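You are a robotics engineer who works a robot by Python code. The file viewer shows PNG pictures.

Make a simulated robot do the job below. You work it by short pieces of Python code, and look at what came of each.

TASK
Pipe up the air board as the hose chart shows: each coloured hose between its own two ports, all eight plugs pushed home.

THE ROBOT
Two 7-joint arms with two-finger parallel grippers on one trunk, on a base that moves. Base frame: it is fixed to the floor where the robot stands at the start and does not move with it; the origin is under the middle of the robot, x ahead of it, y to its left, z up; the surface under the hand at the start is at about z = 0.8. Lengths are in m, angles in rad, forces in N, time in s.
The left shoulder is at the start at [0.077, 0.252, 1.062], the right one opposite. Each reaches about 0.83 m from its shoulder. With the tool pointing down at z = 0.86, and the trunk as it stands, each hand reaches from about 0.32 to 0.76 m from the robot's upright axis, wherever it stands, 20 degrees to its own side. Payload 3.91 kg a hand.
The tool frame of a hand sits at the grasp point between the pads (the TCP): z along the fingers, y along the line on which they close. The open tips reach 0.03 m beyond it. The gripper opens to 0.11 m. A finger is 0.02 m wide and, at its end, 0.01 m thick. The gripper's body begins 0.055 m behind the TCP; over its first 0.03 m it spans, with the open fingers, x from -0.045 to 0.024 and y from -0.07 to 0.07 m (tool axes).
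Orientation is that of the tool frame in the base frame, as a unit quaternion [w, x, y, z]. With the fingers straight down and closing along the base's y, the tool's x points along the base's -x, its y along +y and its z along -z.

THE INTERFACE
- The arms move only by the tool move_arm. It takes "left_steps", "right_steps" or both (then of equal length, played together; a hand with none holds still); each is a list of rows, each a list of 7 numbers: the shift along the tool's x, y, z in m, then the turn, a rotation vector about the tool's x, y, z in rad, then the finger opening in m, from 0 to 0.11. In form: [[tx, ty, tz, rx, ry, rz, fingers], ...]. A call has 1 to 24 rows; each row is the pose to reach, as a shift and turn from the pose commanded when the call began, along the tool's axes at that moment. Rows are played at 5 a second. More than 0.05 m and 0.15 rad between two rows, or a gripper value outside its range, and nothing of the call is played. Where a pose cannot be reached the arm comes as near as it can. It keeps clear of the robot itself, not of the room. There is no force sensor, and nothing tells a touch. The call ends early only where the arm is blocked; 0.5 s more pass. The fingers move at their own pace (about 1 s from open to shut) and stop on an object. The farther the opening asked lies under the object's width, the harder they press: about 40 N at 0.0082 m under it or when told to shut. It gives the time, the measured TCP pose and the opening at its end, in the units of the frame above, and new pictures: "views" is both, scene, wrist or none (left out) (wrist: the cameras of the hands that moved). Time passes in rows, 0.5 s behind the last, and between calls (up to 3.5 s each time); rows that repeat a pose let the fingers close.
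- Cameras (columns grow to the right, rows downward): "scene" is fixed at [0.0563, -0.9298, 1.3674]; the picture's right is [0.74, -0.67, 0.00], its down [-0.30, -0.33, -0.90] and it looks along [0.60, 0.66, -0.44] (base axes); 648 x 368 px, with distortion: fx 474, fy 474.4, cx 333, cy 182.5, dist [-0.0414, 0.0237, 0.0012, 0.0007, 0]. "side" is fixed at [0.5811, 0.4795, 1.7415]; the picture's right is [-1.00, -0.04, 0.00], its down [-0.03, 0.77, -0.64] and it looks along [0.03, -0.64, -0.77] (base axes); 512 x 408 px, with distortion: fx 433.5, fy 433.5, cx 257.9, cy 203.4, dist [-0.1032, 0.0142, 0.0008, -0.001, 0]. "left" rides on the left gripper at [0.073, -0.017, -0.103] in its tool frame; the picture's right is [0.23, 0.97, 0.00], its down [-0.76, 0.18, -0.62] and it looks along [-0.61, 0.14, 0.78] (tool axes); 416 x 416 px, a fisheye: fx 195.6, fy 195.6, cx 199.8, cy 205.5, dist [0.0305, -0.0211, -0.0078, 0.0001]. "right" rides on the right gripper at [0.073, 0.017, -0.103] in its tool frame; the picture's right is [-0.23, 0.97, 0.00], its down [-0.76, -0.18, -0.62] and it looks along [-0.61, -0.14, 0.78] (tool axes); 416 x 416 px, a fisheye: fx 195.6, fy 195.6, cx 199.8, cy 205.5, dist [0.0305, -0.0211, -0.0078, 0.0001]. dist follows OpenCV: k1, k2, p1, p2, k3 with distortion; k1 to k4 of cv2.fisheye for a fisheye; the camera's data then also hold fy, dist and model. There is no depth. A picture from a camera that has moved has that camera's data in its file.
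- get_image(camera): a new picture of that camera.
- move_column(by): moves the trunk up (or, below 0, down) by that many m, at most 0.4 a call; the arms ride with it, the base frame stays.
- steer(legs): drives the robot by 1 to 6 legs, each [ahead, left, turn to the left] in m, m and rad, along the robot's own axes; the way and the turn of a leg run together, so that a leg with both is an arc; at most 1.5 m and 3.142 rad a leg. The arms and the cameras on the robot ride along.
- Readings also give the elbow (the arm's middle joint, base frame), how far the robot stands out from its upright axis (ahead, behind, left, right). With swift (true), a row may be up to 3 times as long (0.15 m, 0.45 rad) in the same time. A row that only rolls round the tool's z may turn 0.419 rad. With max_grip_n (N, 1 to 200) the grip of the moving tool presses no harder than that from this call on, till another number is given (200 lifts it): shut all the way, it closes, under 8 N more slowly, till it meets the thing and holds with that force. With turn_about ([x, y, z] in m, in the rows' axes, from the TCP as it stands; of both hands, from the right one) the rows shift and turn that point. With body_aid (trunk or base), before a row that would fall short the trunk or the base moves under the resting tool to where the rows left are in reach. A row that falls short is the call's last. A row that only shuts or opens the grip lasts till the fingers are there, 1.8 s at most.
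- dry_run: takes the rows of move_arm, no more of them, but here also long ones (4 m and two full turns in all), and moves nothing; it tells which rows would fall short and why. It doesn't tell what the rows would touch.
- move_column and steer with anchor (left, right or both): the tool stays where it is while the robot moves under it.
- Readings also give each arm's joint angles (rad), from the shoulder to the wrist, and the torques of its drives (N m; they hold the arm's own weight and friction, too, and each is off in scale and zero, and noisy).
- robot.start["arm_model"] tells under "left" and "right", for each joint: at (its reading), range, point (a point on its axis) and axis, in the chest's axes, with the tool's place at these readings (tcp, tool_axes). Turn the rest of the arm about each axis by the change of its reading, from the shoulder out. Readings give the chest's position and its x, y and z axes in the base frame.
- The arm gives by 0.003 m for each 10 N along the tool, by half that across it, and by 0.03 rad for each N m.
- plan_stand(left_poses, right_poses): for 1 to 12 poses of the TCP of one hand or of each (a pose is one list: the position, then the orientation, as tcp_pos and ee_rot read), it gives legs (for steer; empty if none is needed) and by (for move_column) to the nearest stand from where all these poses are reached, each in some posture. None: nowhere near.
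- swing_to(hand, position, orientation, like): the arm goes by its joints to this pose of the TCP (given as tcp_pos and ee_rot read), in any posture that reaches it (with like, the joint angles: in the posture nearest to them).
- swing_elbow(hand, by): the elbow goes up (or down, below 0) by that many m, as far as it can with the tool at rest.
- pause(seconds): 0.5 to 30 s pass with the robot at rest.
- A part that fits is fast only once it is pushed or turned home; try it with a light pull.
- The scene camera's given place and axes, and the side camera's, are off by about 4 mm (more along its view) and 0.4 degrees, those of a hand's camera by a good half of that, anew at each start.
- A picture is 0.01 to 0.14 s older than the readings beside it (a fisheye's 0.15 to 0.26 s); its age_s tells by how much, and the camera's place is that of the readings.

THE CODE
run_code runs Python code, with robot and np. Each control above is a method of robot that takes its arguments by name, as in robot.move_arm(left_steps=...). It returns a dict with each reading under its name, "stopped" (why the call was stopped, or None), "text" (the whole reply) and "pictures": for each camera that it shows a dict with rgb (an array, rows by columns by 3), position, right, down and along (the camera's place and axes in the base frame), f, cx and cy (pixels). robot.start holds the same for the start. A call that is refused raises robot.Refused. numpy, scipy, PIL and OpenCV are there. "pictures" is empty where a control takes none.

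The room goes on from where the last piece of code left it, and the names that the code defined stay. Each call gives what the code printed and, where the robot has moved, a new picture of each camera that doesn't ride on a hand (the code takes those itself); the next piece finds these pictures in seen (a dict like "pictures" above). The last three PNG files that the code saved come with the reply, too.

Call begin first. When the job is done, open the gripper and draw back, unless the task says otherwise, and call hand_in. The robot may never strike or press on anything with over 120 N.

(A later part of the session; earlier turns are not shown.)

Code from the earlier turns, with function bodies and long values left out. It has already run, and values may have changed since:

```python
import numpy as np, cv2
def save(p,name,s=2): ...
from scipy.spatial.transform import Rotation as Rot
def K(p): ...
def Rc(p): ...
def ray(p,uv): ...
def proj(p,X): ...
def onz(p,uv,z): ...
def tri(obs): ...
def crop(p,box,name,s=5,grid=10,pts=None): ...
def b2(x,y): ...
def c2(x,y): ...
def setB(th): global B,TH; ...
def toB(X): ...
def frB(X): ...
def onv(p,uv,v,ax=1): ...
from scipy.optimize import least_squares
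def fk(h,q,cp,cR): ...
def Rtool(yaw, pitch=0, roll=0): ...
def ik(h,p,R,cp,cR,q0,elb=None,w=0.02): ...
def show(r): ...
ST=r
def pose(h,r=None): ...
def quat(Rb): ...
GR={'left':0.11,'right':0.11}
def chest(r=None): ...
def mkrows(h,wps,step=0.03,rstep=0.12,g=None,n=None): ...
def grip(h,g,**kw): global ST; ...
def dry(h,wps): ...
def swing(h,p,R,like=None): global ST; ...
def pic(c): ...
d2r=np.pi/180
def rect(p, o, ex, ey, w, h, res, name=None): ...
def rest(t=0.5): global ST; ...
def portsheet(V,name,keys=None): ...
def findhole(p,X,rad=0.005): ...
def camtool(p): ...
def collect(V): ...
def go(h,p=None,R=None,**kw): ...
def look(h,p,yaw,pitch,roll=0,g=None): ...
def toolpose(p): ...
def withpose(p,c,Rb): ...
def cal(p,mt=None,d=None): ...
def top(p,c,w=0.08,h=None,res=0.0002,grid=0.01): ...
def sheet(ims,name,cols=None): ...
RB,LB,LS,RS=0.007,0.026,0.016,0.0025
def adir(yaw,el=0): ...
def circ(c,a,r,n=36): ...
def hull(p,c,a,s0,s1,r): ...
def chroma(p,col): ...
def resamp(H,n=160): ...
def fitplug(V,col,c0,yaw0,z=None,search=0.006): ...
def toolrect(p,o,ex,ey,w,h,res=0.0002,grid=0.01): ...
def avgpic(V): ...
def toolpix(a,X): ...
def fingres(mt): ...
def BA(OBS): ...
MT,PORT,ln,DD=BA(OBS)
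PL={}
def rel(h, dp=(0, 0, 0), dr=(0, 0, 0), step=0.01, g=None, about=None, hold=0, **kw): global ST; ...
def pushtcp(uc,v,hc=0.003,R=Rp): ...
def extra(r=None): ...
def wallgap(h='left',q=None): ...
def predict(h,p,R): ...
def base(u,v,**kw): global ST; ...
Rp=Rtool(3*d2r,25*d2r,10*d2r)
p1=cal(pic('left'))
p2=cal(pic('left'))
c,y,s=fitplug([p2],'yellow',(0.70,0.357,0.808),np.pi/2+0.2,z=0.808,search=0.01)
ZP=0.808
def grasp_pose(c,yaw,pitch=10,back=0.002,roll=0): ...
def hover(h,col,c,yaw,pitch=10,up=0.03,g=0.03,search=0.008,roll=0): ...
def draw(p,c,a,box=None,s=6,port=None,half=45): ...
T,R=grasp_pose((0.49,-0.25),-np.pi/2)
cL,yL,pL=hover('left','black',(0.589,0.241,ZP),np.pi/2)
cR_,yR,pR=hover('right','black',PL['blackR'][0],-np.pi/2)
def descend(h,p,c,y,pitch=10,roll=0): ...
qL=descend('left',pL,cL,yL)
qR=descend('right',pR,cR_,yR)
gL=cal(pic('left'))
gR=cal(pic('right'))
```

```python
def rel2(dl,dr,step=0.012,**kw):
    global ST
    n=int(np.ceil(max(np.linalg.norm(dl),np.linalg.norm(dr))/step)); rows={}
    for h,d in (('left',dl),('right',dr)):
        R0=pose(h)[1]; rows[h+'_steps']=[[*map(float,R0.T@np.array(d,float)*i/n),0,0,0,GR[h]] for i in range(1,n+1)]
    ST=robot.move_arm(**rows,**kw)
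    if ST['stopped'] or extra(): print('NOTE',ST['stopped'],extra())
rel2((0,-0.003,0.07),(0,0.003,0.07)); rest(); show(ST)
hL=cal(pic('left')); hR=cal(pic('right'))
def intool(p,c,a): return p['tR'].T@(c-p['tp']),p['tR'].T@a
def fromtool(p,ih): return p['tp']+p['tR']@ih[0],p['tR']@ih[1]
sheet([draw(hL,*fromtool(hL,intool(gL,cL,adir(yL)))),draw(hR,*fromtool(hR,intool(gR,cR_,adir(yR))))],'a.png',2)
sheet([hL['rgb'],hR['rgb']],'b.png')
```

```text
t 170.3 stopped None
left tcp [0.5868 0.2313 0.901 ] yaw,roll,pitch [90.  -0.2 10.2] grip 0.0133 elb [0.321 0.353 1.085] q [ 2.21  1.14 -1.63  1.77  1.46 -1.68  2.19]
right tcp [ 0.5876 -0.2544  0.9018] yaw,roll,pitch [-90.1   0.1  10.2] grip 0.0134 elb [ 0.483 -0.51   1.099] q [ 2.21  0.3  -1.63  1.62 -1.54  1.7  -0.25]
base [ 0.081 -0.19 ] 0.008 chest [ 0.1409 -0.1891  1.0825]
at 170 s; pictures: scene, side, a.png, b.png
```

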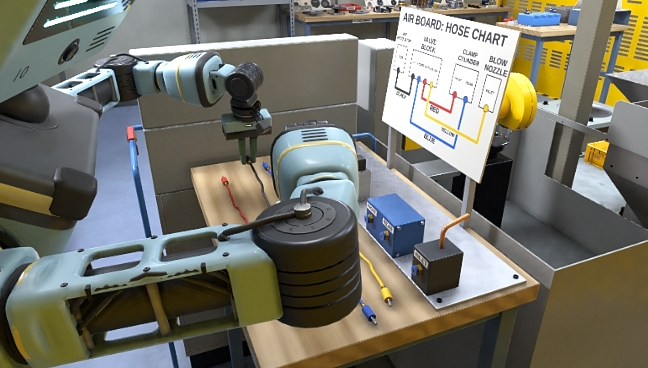

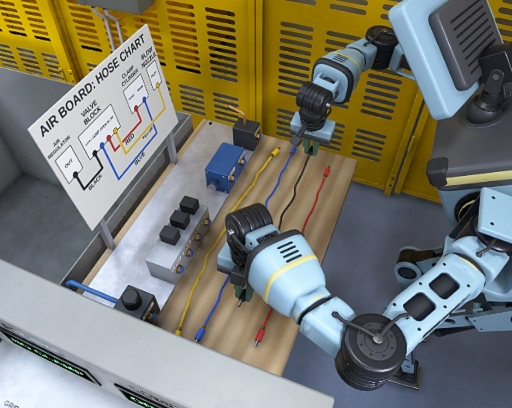

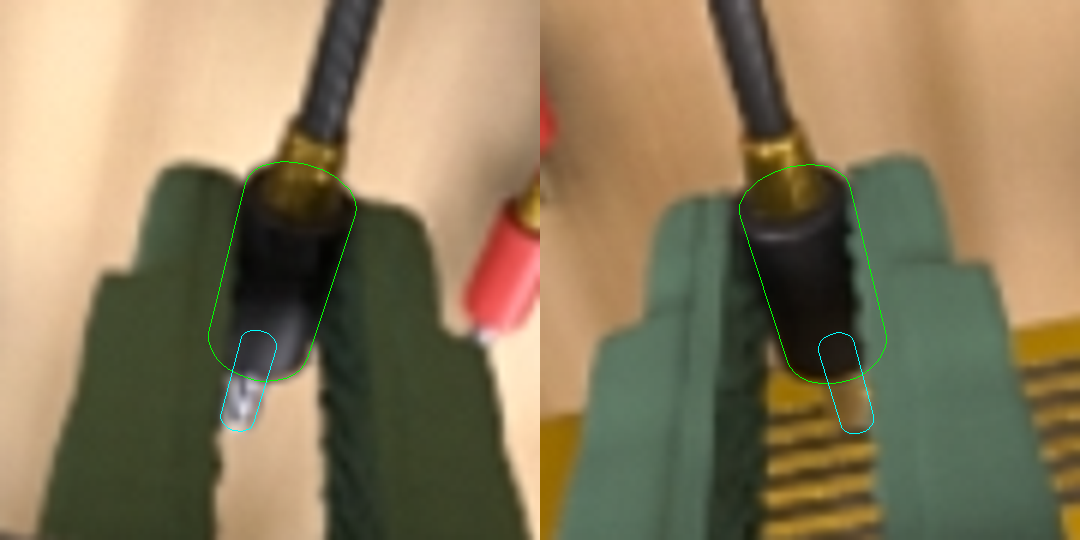

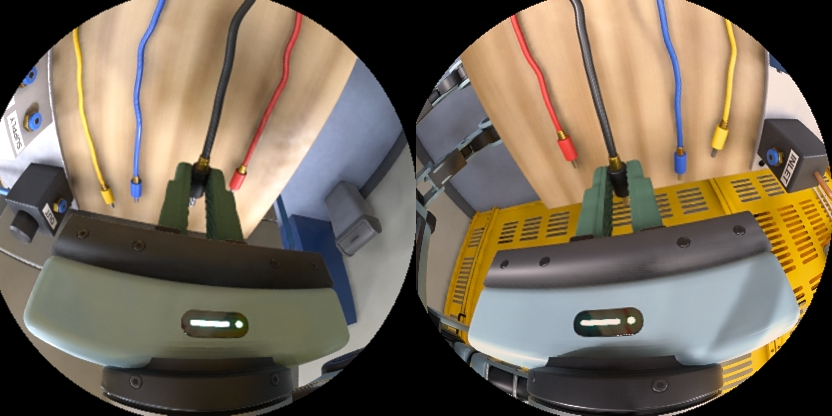

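```python
rel2((-0.095,0.008,0),(-0.096,0.008,0)); print(wallgap())
rel2((0,0.002,-0.05),(0,-0.002,-0.05)); rest()
zl=cal(pic('left'))['tp'][2]; zr=cal(pic('right'))['tp'][2]
rel2((0,0,0.8325-zl),(0,0,0.8325-zr),step=0.006); show(ST)
GR['left']=GR['right']=0.028
ST=robot.move_arm(left_steps=[[0,0,0,0,0,0,0.028]]*3,right_steps=[[0,0,0,0,0,0,0.028]]*3)
rel2((0,0,0.04),(0,0,0.04)); rest()
hL=cal(pic('left')); hR=cal(pic('right'))
PL['blackL']=fitplug([hL],'black',(0.492,0.247,ZP),np.pi/2,z=ZP)[:2]; PL['blackR']=fitplug([hR],'black',(0.492,-0.255,ZP),-np.pi/2,z=ZP)[:2]
PL['redL']=fitplug([hL],'red',(0.531,0.283,ZP),np.pi/2,z=ZP)[:2]
print(PL)
save(np.hstack([hL['rgb'],hR['rgb']]),'b.png',1.7)
```

```text
(np.float64(0.048), np.float64(0.161), array([0.243, 0.386, 1.077]))
t 175.7 stopped None
left tcp [0.4916 0.2408 0.8323] yaw,roll,pitch [90.  -0.2 10.2] grip 0.0133 elb [0.244 0.385 1.063] q [ 2.07  1.39 -1.69  2.11  1.34 -1.55  2.3 ]
right tcp [ 0.4928 -0.2499  0.8331] yaw,roll,pitch [-90.1  -0.3  10.2] grip 0.0134 elb [ 0.48  -0.521  1.064] q [ 2.11  0.33 -1.72  1.95 -1.63  1.61  0.06]
base [ 0.081 -0.19 ] 0.008 chest [ 0.1398 -0.1906  1.0838]
{'blackR': (array([ 0.4913, -0.2564,  0.808 ]), np.float64(-1.5779893392648519)), 'redR': (array([ 0.5339, -0.2604,  0.8086]), np.float64(-1.57041031419723)), 'blueR': (array([ 0.6562, -0.3126,  0.8079]), np.float64(-1.5703009938282648)), 'yellowR': (array([ 0.7303, -0.2849,  0.8094]), np.float64(-1.5656440429952647)), 'yellowL': (array([0.7022, 0.3559, 0.808 ]), np.float64(1.7899318546511997)), 'blueL': (array([0.6583, 0.3329, 0.8072]), np.float64(1.5753459575724942)), 'blackL': (array([0.4917, 0.2452, 0.808 ]), np.float64(1.5805795867564914)), 'redL': (array([0.5306, 0.2807, 0.808 ]), np.float64(1.560083094183562))}
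at 178 s; pictures: scene, side, b.png
```

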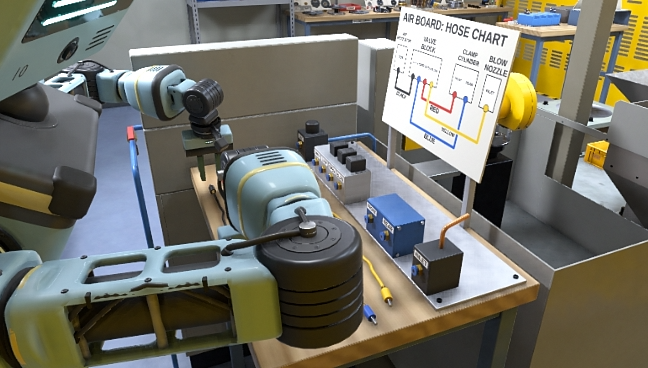

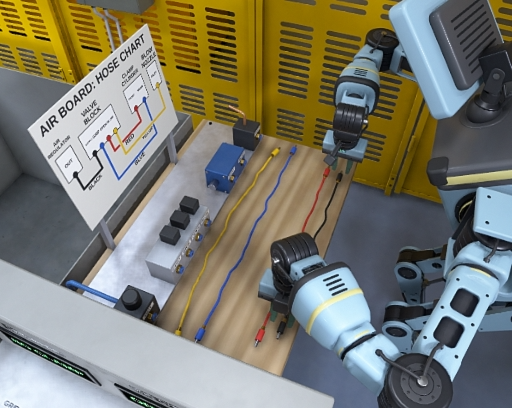

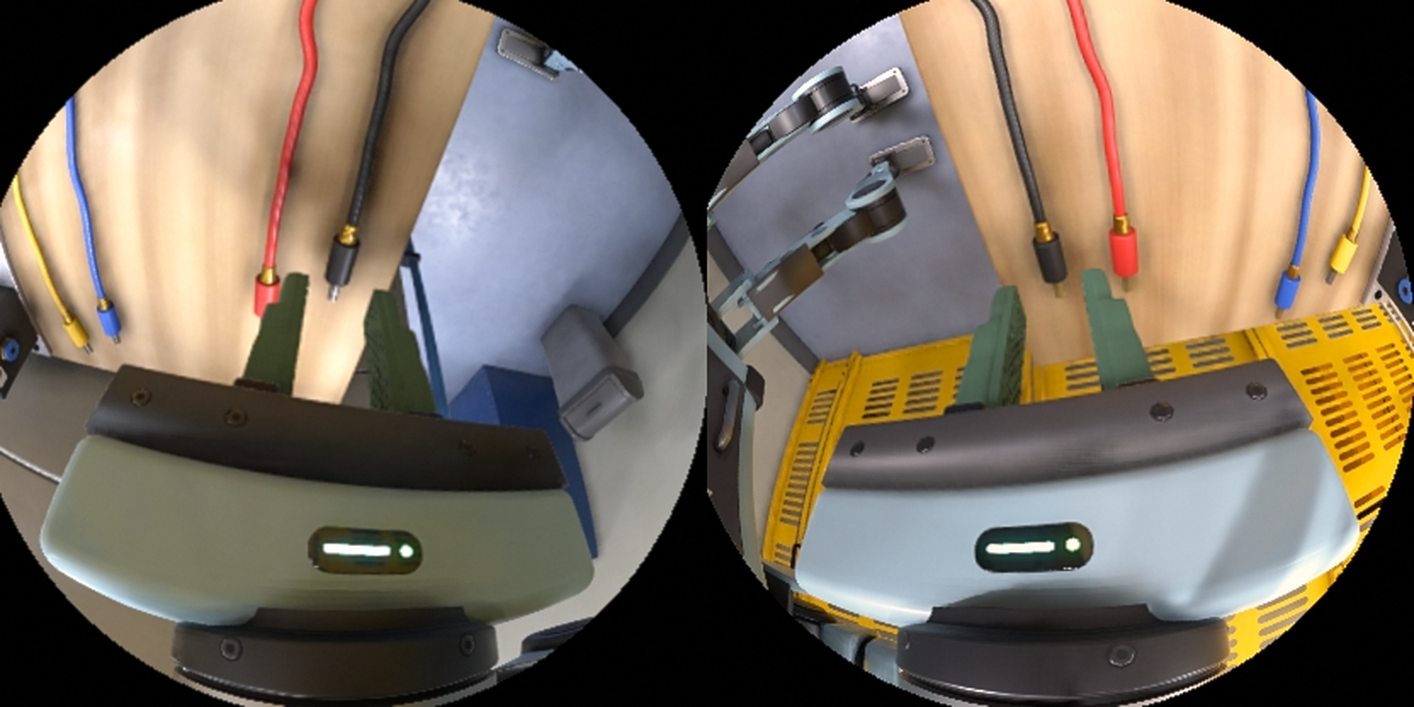

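```python
go('right',(0.55,-0.30,0.93),Rtool(-90*d2r,10*d2r))
go('left',(0.56,0.08,0.95),Rtool(0,25*d2r),g=0.07); print(wallgap())
base(0.18,-0.21); print(wallgap())
def observeL(v,dv=0.11,u=0.68,z=0.90,yaw=-68,pitch=45):
    ok=go('left',(u,v+dv,z),Rtool(yaw*d2r,pitch*d2r),g=0.07); print(wallgap()); return ok
observeL(PORT['REAR'][1],dv=0.14)
c,y,p=hover('right','blue',PL['blueR'][0],-np.pi/2,g=0.028)
q=descend('right',p,c,y)
c,y,s=fitplug([q],'blue',c,y,z=ZP,search=0.002); print(c,np.degrees(y),s,intool(q,c,adir(y)))
print(fitplug([q],'blue',c,y,search=0.002))
sheet([draw(p,c,adir(y)),draw(q,c,adir(y))],'a.png'); show(ST)
```

```text
(np.float64(0.034), np.float64(0.284), array([0.329, 0.348, 1.098]))
(np.float64(0.049), np.float64(0.303), array([0.427, 0.329, 1.098]))
(np.float64(0.049), np.float64(0.348), array([0.427, 0.329, 1.054]))
right blue [ 0.6553 -0.3123  0.808 ] -90.0 53.3 
right at [ 0.6559 -0.3065  0.8321] want [ 0.6554 -0.3061  0.8315]
[ 0.6555 -0.313   0.808 ] -89.24913798020012 40.9705642957558 (array([-0.0023, -0.0004,  0.0248]), array([-0.9851,  0.0123,  0.1716]))
(array([ 0.6559, -0.3102,  0.811 ]), np.float64(-1.5660363197150526), np.float64(42.10408486425451))
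t 191.6 stopped None
left tcp [ 0.6789 -0.027   0.9004] yaw,roll,pitch [-68.3   0.   45. ] grip 0.0703 elb [0.429 0.327 1.054] q [ 2.    1.12 -1.55  2.07  1.72 -0.76 -0.34]
right tcp [ 0.6566 -0.3066  0.8329] yaw,roll,pitch [-89.9   0.    9.9] grip 0.0283 elb [ 0.574 -0.571  1.058] q [ 2.08  0.42 -1.69  1.8  -1.66  1.62 -0.18]
base [ 0.18  -0.214] 0.0 chest [ 0.2395 -0.209   1.0851]
at 192 s; pictures: scene, side, a.png
```

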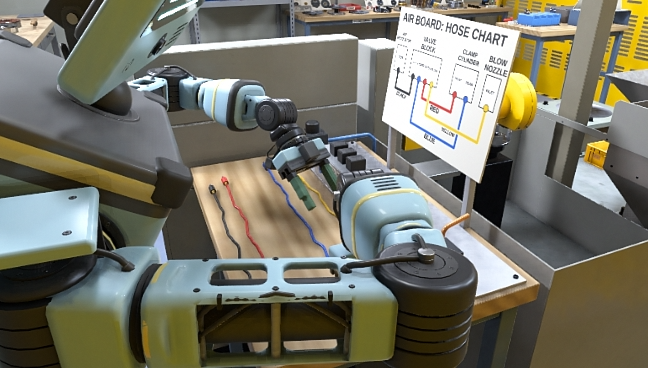

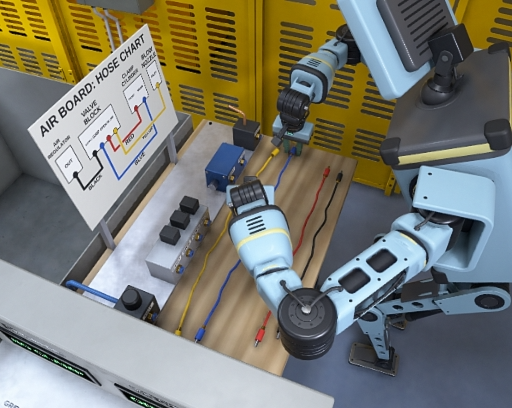

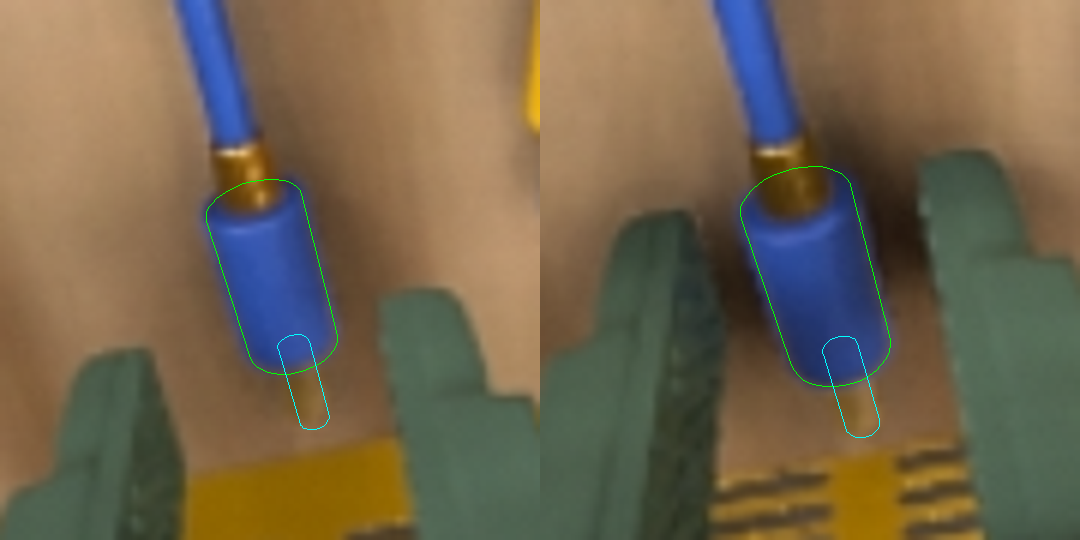

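```python
IH={}
def close_on(h,q,c,y):
    w=grip(h,0.0); rest(); g=cal(pic(h))
    t,a=intool(q,c,adir(y)); t[1]=0; a[1]=0; a/=np.linalg.norm(a); IH[h]=(t,a); print('width',w,IH[h]); return g
AX=adir(-0.0024)
def aim(h,tip,yaw=-0.0024,roll=0):
    t,a=IH[h]; R=Rtool(yaw,np.arctan2(a[2],-a[0]),roll*d2r)
    return np.array(tip)-R@(t+a*(LB/2+LS)),R
g=close_on('right',q,c,y)
rel('right',(0,0.005,0.05),step=0.015)
go('right',*aim('right',(0.70,-0.255,0.865),-35*d2r),step=0.02,rstep=0.1)
go('right',*aim('right',PORT['REAR']-[0.035,0,-0.005]),step=0.02,rstep=0.1)
go('right',*aim('right',PORT['REAR']-[0.012,0,0]),step=0.01); rest(); show(ST)
pr_=cal(pic('right')); po=cal(pic('left'))
cc,aa=fromtool(pr_,IH['right']); print('tip',cc+aa*0.029-PORT['REAR'],aa)
sheet([draw(g,*fromtool(g,IH['right'])),draw(pr_,cc,aa,port=PORT['REAR']),draw(po,cc,aa,port=PORT['REAR'])],'a.png')
save(np.hstack([po['rgb'],pr_['rgb']]),'b.png',1.7)
```

```text
width 0.0132 (array([-0.0023,  0.    ,  0.0248]), array([-0.9852,  0.    ,  0.1716]))
t 200.1 stopped None
left tcp [ 0.6789 -0.027   0.9004] yaw,roll,pitch [-68.1   0.1  45. ] grip 0.0703 elb [0.429 0.327 1.054] q [ 2.    1.12 -1.55  2.07  1.72 -0.76 -0.34]
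right tcp [ 0.706  -0.169   0.8763] yaw,roll,pitch [ 0.   0.2 10. ] grip 0.0 elb [ 0.594 -0.466  1.084] q [ 2.15  0.11 -1.64  1.5  -1.71  1.48 -1.73]
base [ 0.18  -0.214] 0.0 chest [ 0.2395 -0.209   1.0848]
tip [-0.0118 -0.0002  0.0017] [1.     0.0011 0.0021]
at 200 s; pictures: scene, side, a.png, b.png
```

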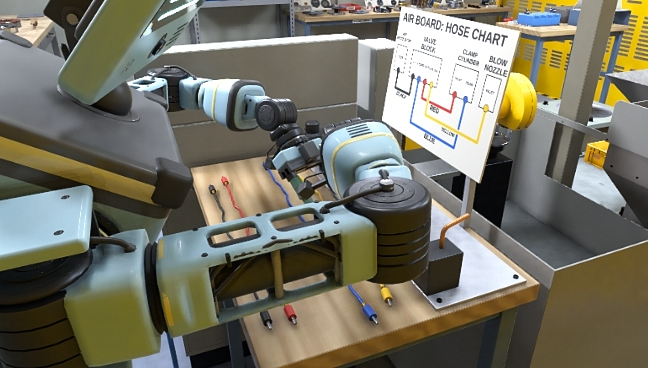

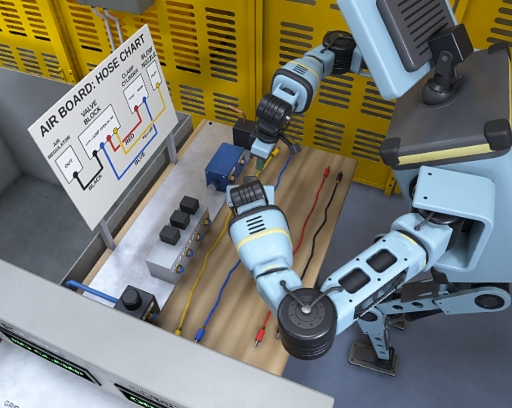

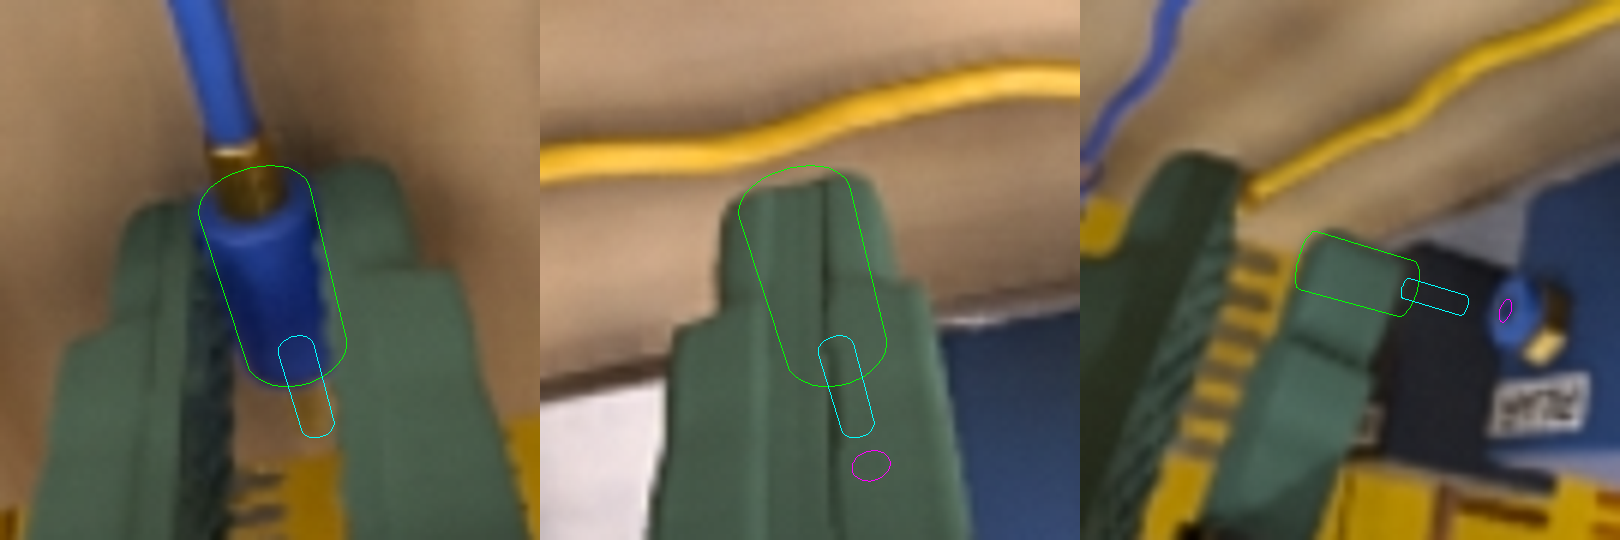

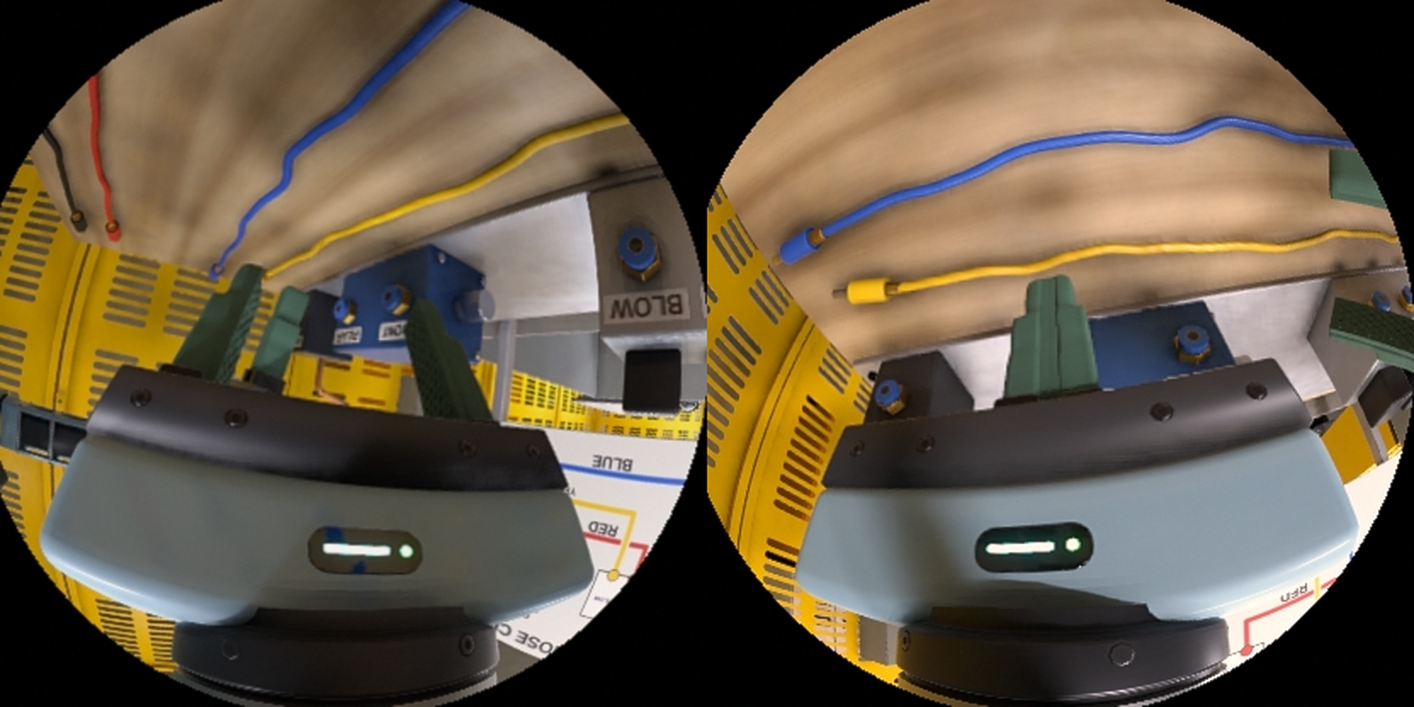

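```python
go('right',(0.67,-0.25,0.90),Rtool(-30*d2r,5*d2r),g=0.028)
print(toB(onz(pr_,((797-707)/1.7,246/1.7),ZP)))
c0=toB(onz(pr_,((797-707)/1.7,246/1.7),ZP))
c,y,s=fitplug([pr_],'blue',c0,-np.pi/2,z=ZP); print(c,np.degrees(y),s)
c,y,p=hover('right','blue',c,y,pitch=0,g=0.028)
print(fitplug([p,pr_],'blue',c,y,search=0.002))
po=cal(pic('left'))
sheet([draw(p,c,adir(y)),draw(po,c,adir(y))],'a.png'); save(p,'b.png',2)
```

```text
[ 0.658  -0.3135  0.808 ]
[ 0.6584 -0.3129  0.808 ] -88.74977863360773 53.668989757818075
right blue [ 0.6574 -0.3125  0.808 ] -89.0 56.8 
(array([ 0.6577, -0.3111,  0.8099]), np.float64(-1.5525130545430093), np.float64(54.56662858520076))
at 204 s; pictures: scene, side, a.png, b.png
```

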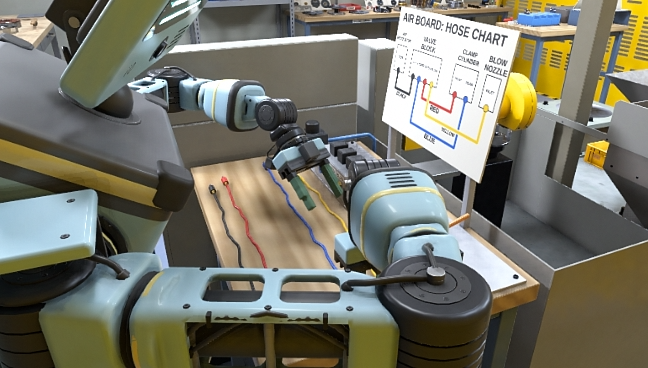

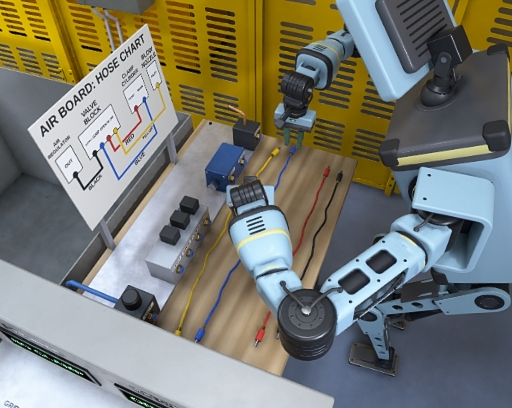

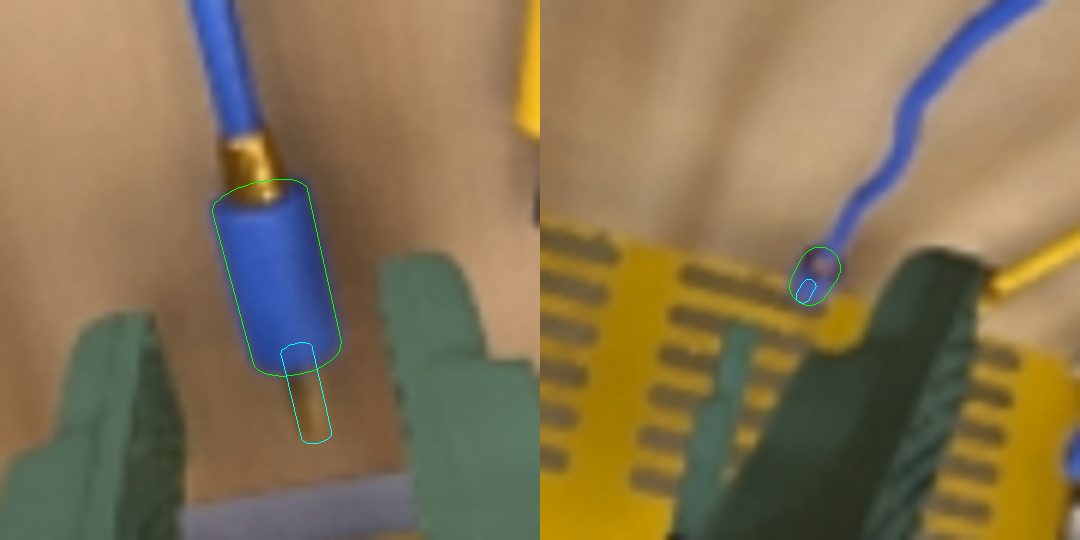

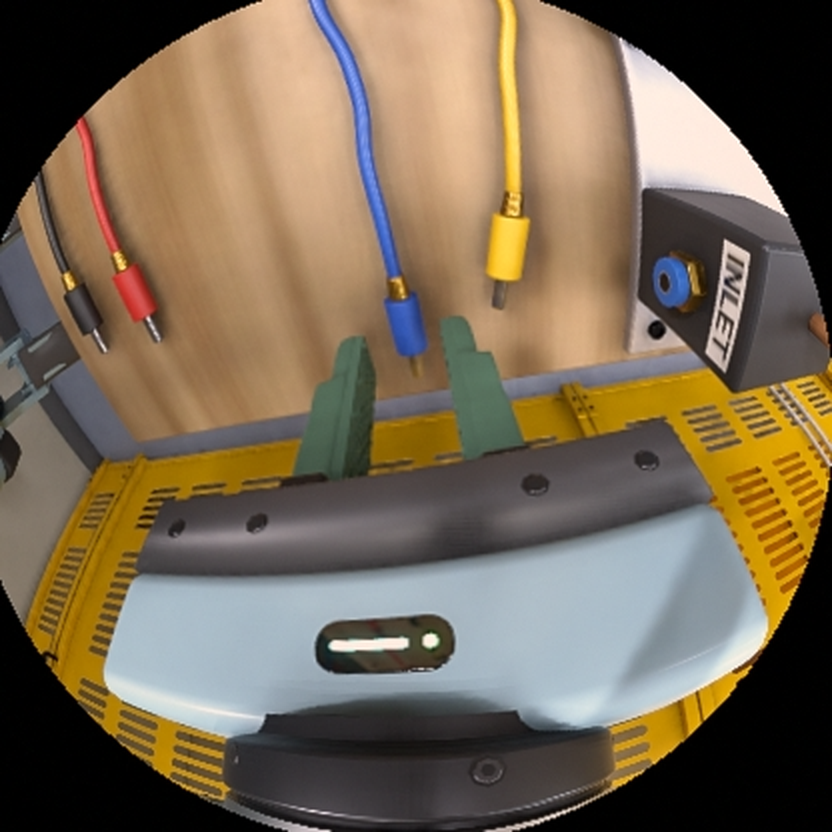

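```python
T,R=grasp_pose(c,y,0); print(T)
d=T-p['tp']; rel('right',[d[0],d[1],d[2]+0.003],Rot.from_matrix(R@p['tR'].T).as_rotvec()); rest()
seq=[]
for i in range(7):
    q=cal(pic('right')); cc,yy,s=fitplug([q],'blue',c,y,z=ZP,search=0)
    uv=proj(q,frB(cc)); seq.append(q)
    print(i,q['tp'],np.round(uv,2),np.round(ST['right_joint torques'],1))
    if i<6: rel('right',(0,0,-0.001)); rest()
```

```text
[ 0.6574 -0.3105  0.8302]
0 [ 0.6582 -0.3112  0.833 ] [202.24 177.26] [22.  -0.2  8.  -0.2 -0.   0.1  0. ]
1 [ 0.6576 -0.3099  0.8329] [202.23 177.9 ] [21.5 -1.1  8.2  0.  -0.   0.   0.1]
2 [ 0.6586 -0.3107  0.8297] [202.23 178.74] [21.6 -0.9  8.2  0.3 -0.   0.1  0. ]
3 [ 0.6576 -0.3104  0.8304] [202.26 179.26] [21.4 -0.9  7.9 -0.1  0.   0.1  0.1]
4 [ 0.6577 -0.3104  0.8303] [202.31 179.32] [19.9 -0.9  7.7 -0.3 -0.   0.   0. ]
5 [ 0.6578 -0.3104  0.8303] [202.25 179.28] [19.3 -1.4  7.2 -0.1 -0.  -0.1  0.1]
6 [ 0.6578 -0.3105  0.8303] [202.32 179.33] [18.1 -1.4  6.4 -0.1 -0.1 -0.1  0.1]
at 211 s; pictures: scene, side
```

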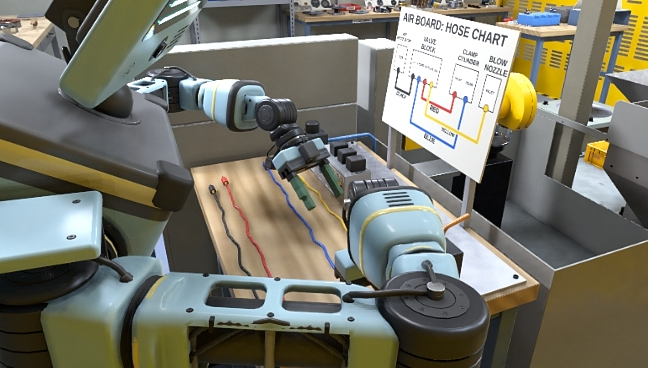

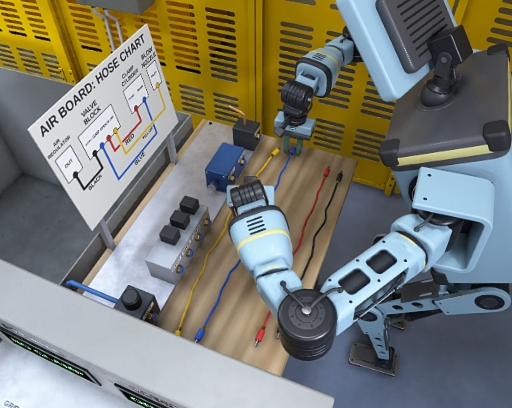

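```python
rel('right',(0,0,0.0032)); rest(); q=cal(pic('right'))
c,y,s=fitplug([q],'blue',c,y,z=ZP,search=0); print(q['tp'],proj(q,frB(c)),intool(q,c,adir(y)))
g=close_on('right',q,c,y)
rel('right',(0,0,0.02),step=0.005); rest(1.0); print(ST['right_grip_width'])
g2=cal(pic('right')); po=cal(pic('left'))
sheet([draw(g,*fromtool(g,IH['right'])),draw(g2,*fromtool(g2,IH['right'])),draw(po,*fromtool(g2,IH['right']))],'a.png')
```

```text
[ 0.6576 -0.3103  0.8303] [202.4133 179.2627] (array([-0.001 , -0.0006,  0.0223]), array([-1.    , -0.    ,  0.0015]))
width 0.0133 (array([-0.001 ,  0.    ,  0.0223]), array([-1.    ,  0.    ,  0.0015]))
0.0133
at 216 s; pictures: scene, side, a.png
```

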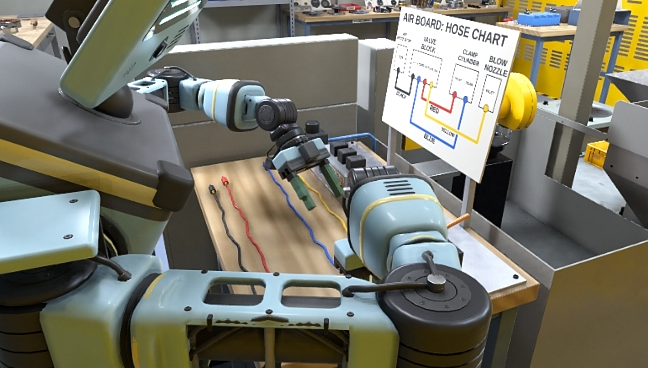

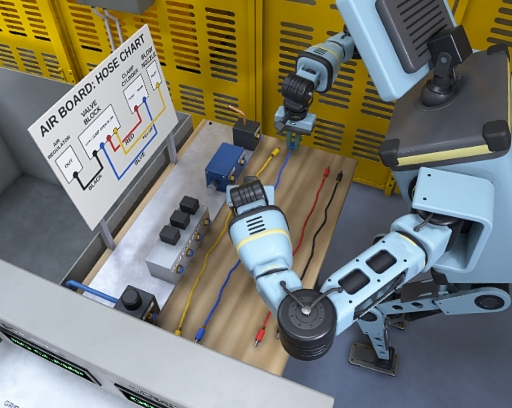

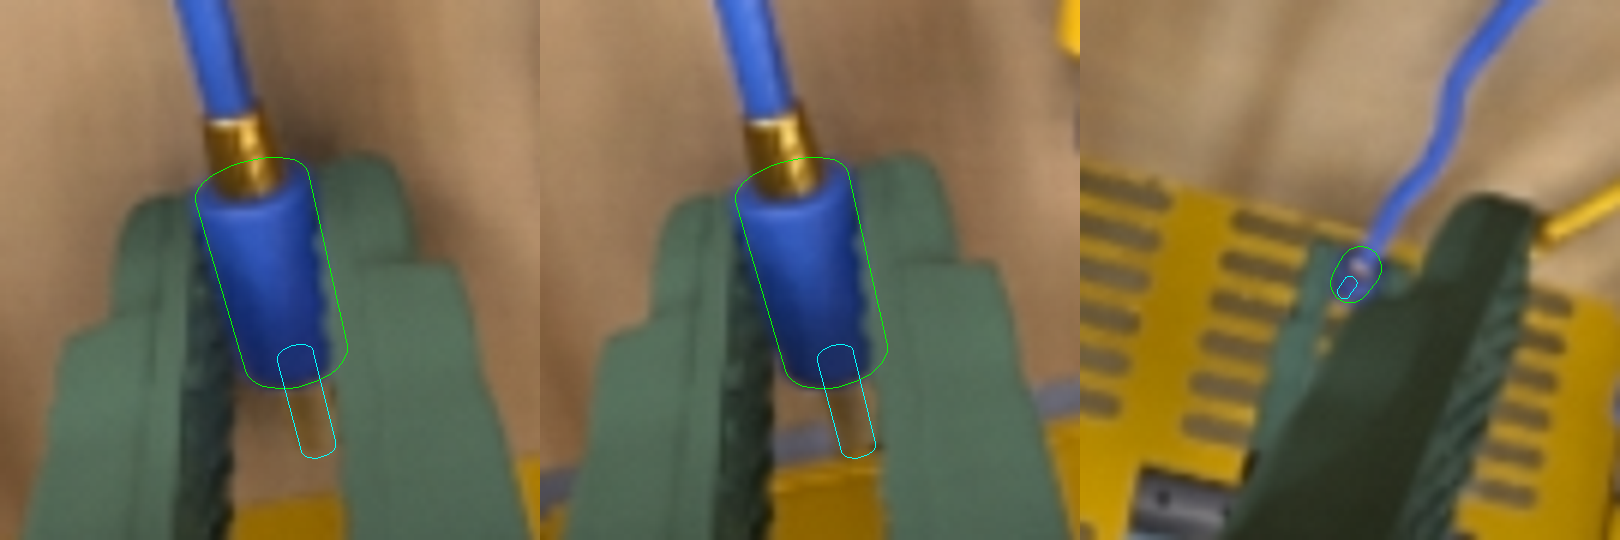

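```python
def held(h):
    w=ST[h+'_grip_width']
    if w<0.012: raise RuntimeError('lost %s %.4f'%(h,w))
def carry(h,tip,yaw=-0.14,roll=0,step=0.015):
    ok=go(h,*aim(h,tip,yaw*d2r,roll),step=step,rstep=0.08); held(h)
    if h=='left': print(wallgap())
    if not ok: raise RuntimeError('short')
rel('right',(0,0.005,0.03),step=0.008); held('right')
carry('right',(0.69,-0.275,0.865),-45)
carry('right',PORT['REAR']-[0.035,0.0,-0.005])
carry('right',PORT['REAR']-[0.012,0,0],step=0.008); rest(); show(ST)
pr_=cal(pic('right')); po=cal(pic('left'))
cc,aa=fromtool(pr_,IH['right']); print('tip',cc+aa*0.029-PORT['REAR'],aa)
sheet([draw(pr_,cc,aa,port=PORT['REAR']),draw(po,cc+aa*0.0,aa,port=PORT['REAR'])],'a.png')
save(np.hstack([po['rgb'],pr_['rgb']]),'b.png',1.7)
```

```text
t 223.2 stopped None
left tcp [ 0.6789 -0.027   0.9004] yaw,roll,pitch [-68.1   0.1  45. ] grip 0.0703 elb [0.427 0.333 1.05 ] q [ 2.01  1.12 -1.54  2.08  1.73 -0.77 -0.34]
right tcp [ 0.7118 -0.1694  0.873 ] yaw,roll,pitch [-0.4 -0.1  0.1] grip 0.0133 elb [ 0.593 -0.455  1.068] q [ 2.12  0.07 -1.58  1.34 -1.58  1.56 -1.86]
base [ 0.18  -0.214] 0.0 chest [ 0.2391 -0.2101  1.0799]
tip [-0.0119 -0.0019  0.    ] [ 1.     -0.0075  0.0007]
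at 223 s; pictures: scene, side, a.png, b.png
```

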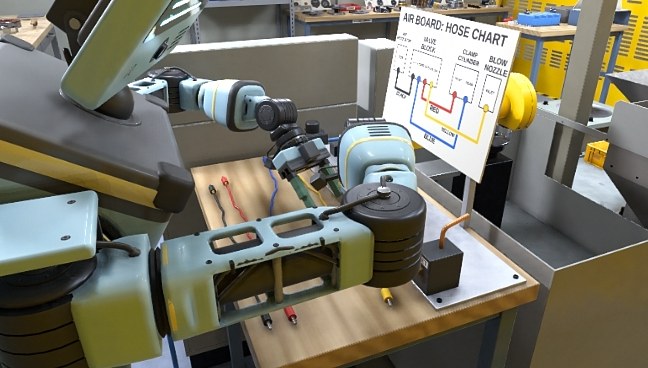

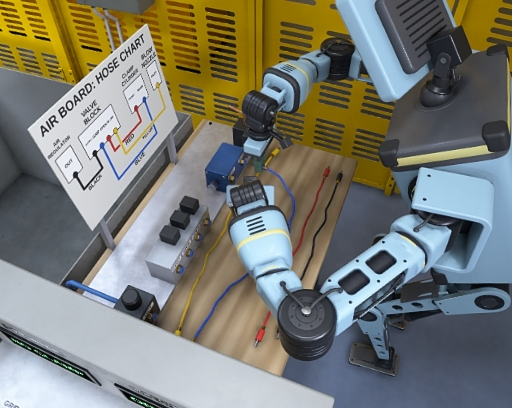

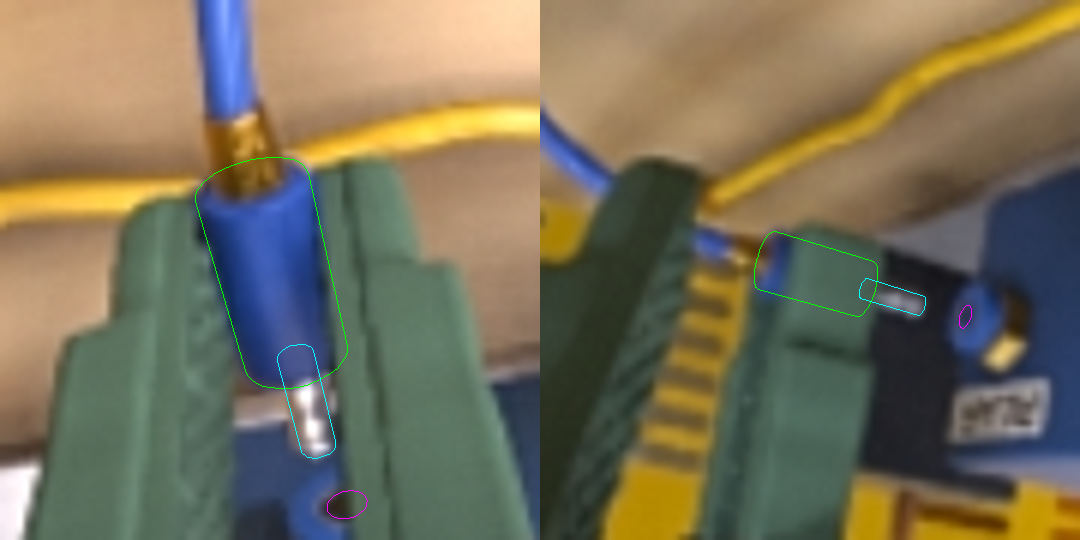

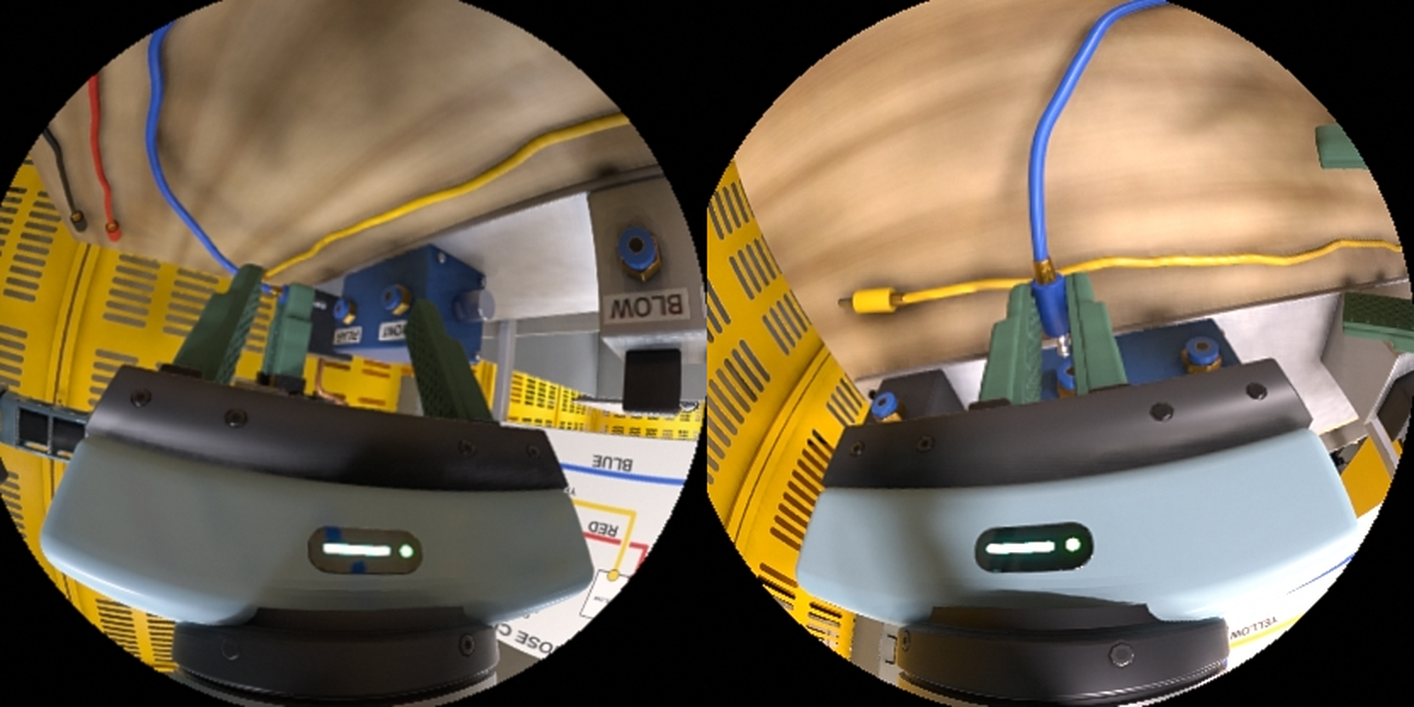

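```python
DONE=set()
def localize(p,skip=()):
    q=cal(p); obs=[]
    for k,X in PORT.items():
        if k in skip or k in DONE: continue
        d=X-toB(q['position'])
        if np.linalg.norm(d)>0.25 or d[0]/np.linalg.norm(d)<0.4: continue
        uv=proj(q,frB(X))
        if np.hypot(*(uv-[200,205]))>188: continue
        f=findhole(q,X,0.003)
        if f is not None: obs.append((k,f))
    if not obs: print('no holes'); return q
    def f(x):
        c=cal(p,d=x); return np.r_[np.concatenate([proj(c,frB(PORT[k]))-uv for k,uv in obs])/0.15,x/[.0005,.0005,.0005,.001,.001,.001]]
    s=least_squares(f,np.zeros(6),x_scale=0.001); print(p['cam'],'loc',[k for k,_ in obs],np.round(s.x[:3]*1000,2),np.round(s.fun[:-6]*0.15,2))
    return cal(p,d=s.x)
def tiperr(h,k,obs=None,name='a.png'):
    rest(); p=localize(pic(h),skip=[k]); cc,aa=fromtool(p,IH[h]); e=cc+aa*(LB/2+LS)-PORT[k]
    print('tip-port mm',np.round(e*1000,2),'axis',aa,'w',ST[h+'_grip_width'],'tau',np.round(ST[h+'_joint torques'],1))
    ims=[draw(p,cc,aa,port=PORT[k],s=7,half=42)]
    if obs:
        o=localize(pic(obs),skip=[k]); uv=proj(o,frB(PORT[k]-[0.012,0,0]))
        ims.append(draw(o,cc,aa,port=PORT[k],s=10,box=(uv[0]-30,uv[1]-29,uv[0]+30,uv[1]+29))); ims.append(crop(o,(uv[0]-30,uv[1]-29,uv[0]+30,uv[1]+29),None,10,0))
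    if name: sheet(ims,name)
    return e,aa
e,aa=tiperr('right','REAR','left',None)
rel('right',np.array([-0.002,0,0])-e,np.cross(aa,AX),step=0.004,about=PORT['REAR']+e)
e,aa=tiperr('right','REAR','left')
```

```text
right loc ['INLET'] [-0.14  0.03 -0.16] [ 0.   -0.02]
tip-port mm [-11.97  -1.87  -0.05] axis [ 1.     -0.0077  0.0007] w 0.0133 tau [24.1 -0.8  8.3 -0.6  0.   0.   0. ]
left loc ['FRONT'] [-0.51 -0.48  0.25] [-0.08  0.02]
right loc ['INLET'] [-0.67 -0.14 -0.4 ] [-0.03 -0.07]
tip-port mm [-1.35  0.41  0.34] axis [1.     0.0001 0.0013] w 0.0133 tau [24.9  0.   7.8 -0.5  0.   0.   0. ]
left loc ['FRONT'] [-0.26 -0.31  0.31] [-0.05  0.03]
at 225 s; pictures: scene, side, a.png
```

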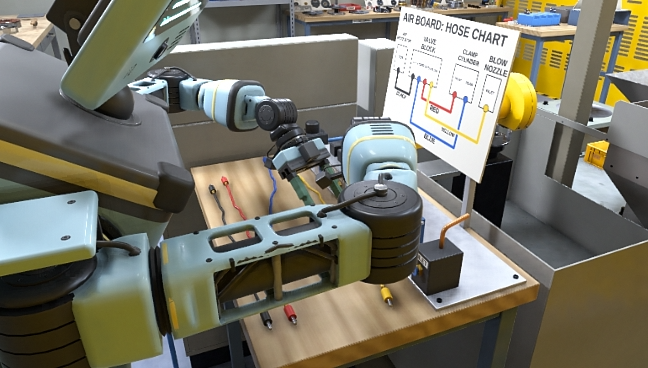

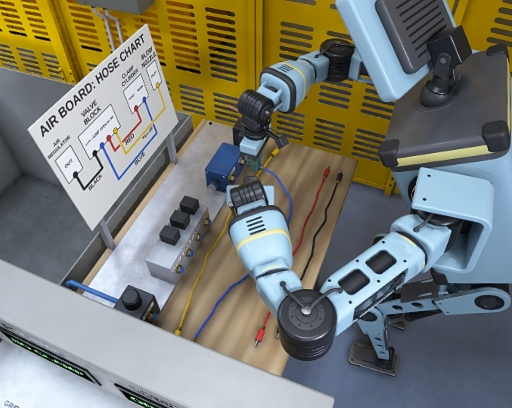

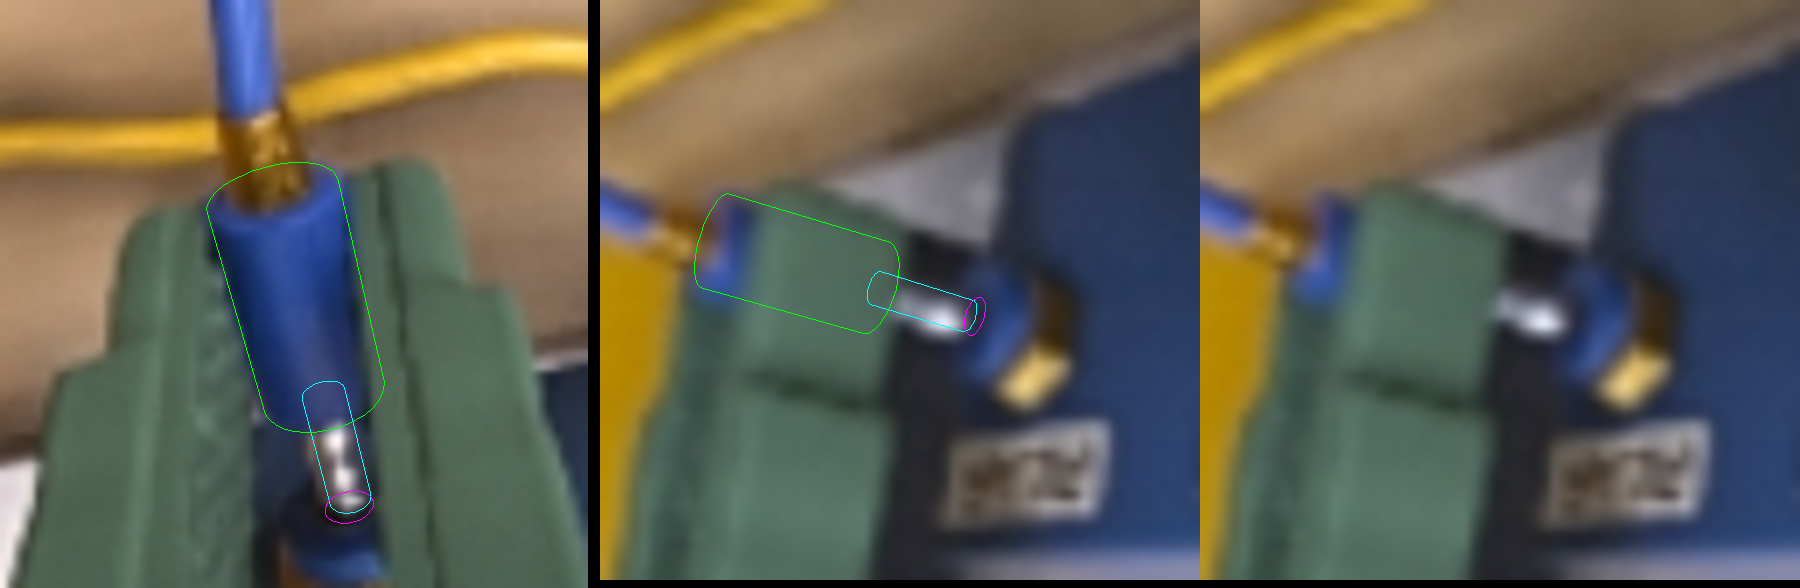

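```python
def jac(h):
    cp,cR=chest(); q=np.array(ST[h+'_joint angles']); a,R,_=fk(h,q,cp,cR); X=a+R@IH[h][0]; J=[]
    for i in range(7):
        dq=np.zeros(7); dq[i]=1e-4; a2,R2,_=fk(h,q+dq,cp,cR); J.append((a2+R2@IH[h][0]-X)/1e-4)
    return np.array(J)
def force(h,tau0):
    w=np.array([1,1,1,1,4,4,4.])
    return np.linalg.lstsq(jac(h)*w[:,None],-(np.array(ST[h+'_joint torques'])-tau0)*w,rcond=None)[0]
FEED={}
def feed(h,k,steps,fmax=25,start=None):
    if start is not None: FEED.update(cmd=start,tau0=np.array(ST[h+'_joint torques']))
    for s in steps:
        rel(h,AX*s,step=0.002); FEED['cmd']+=s; held(h); rest()
        p=cal(pic(h)); cc,aa=fromtool(p,IH[h]); e=cc+aa*(LB/2+LS)-PORT[k]; F=force(h,FEED['tau0'])
        print('cmd %.1f'%(FEED['cmd']*1000),'tip',np.round(e*1000,1),'F',np.round(F,1),'w',ST[h+'_grip_width'])
        if abs(F[0])>fmax or ST['stopped']: break
    return p
rel('right',(0,-0.0003,-0.0005))
p=feed('right','REAR',[0.003]*4,fmax=10,start=-0.0015)
e,aa=tiperr('right','REAR','left')
```

```text
cmd 1.5 tip [1.7 0.1 0.7] F [ 0.5 -0.3 -0.7] w 0.0133
cmd 4.5 tip [ 4.  -0.3  0.4] F [-0.7  0.6 -2.7] w 0.0133
cmd 7.5 tip [ 6.7  0.6 -0.4] F [-4.   0.2 -4.1] w 0.0133
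cmd 10.5 tip [ 9.7  0.2 -0.7] F [-3.3  0.9 -2.2] w 0.0133
right loc ['INLET'] [-0.39 -0.37  0.11] [-0.05 -0.01]
tip-port mm [ 9.36 -0.22 -0.64] axis [ 1.      0.0004 -0.0024] w 0.0133 tau [26.4  0.5  7.6 -1.2 -0.8 -0.1  0. ]
left loc ['FRONT'] [-0.26 -0.32  0.33] [-0.05  0.03]
at 231 s; pictures: scene, side, a.png
```

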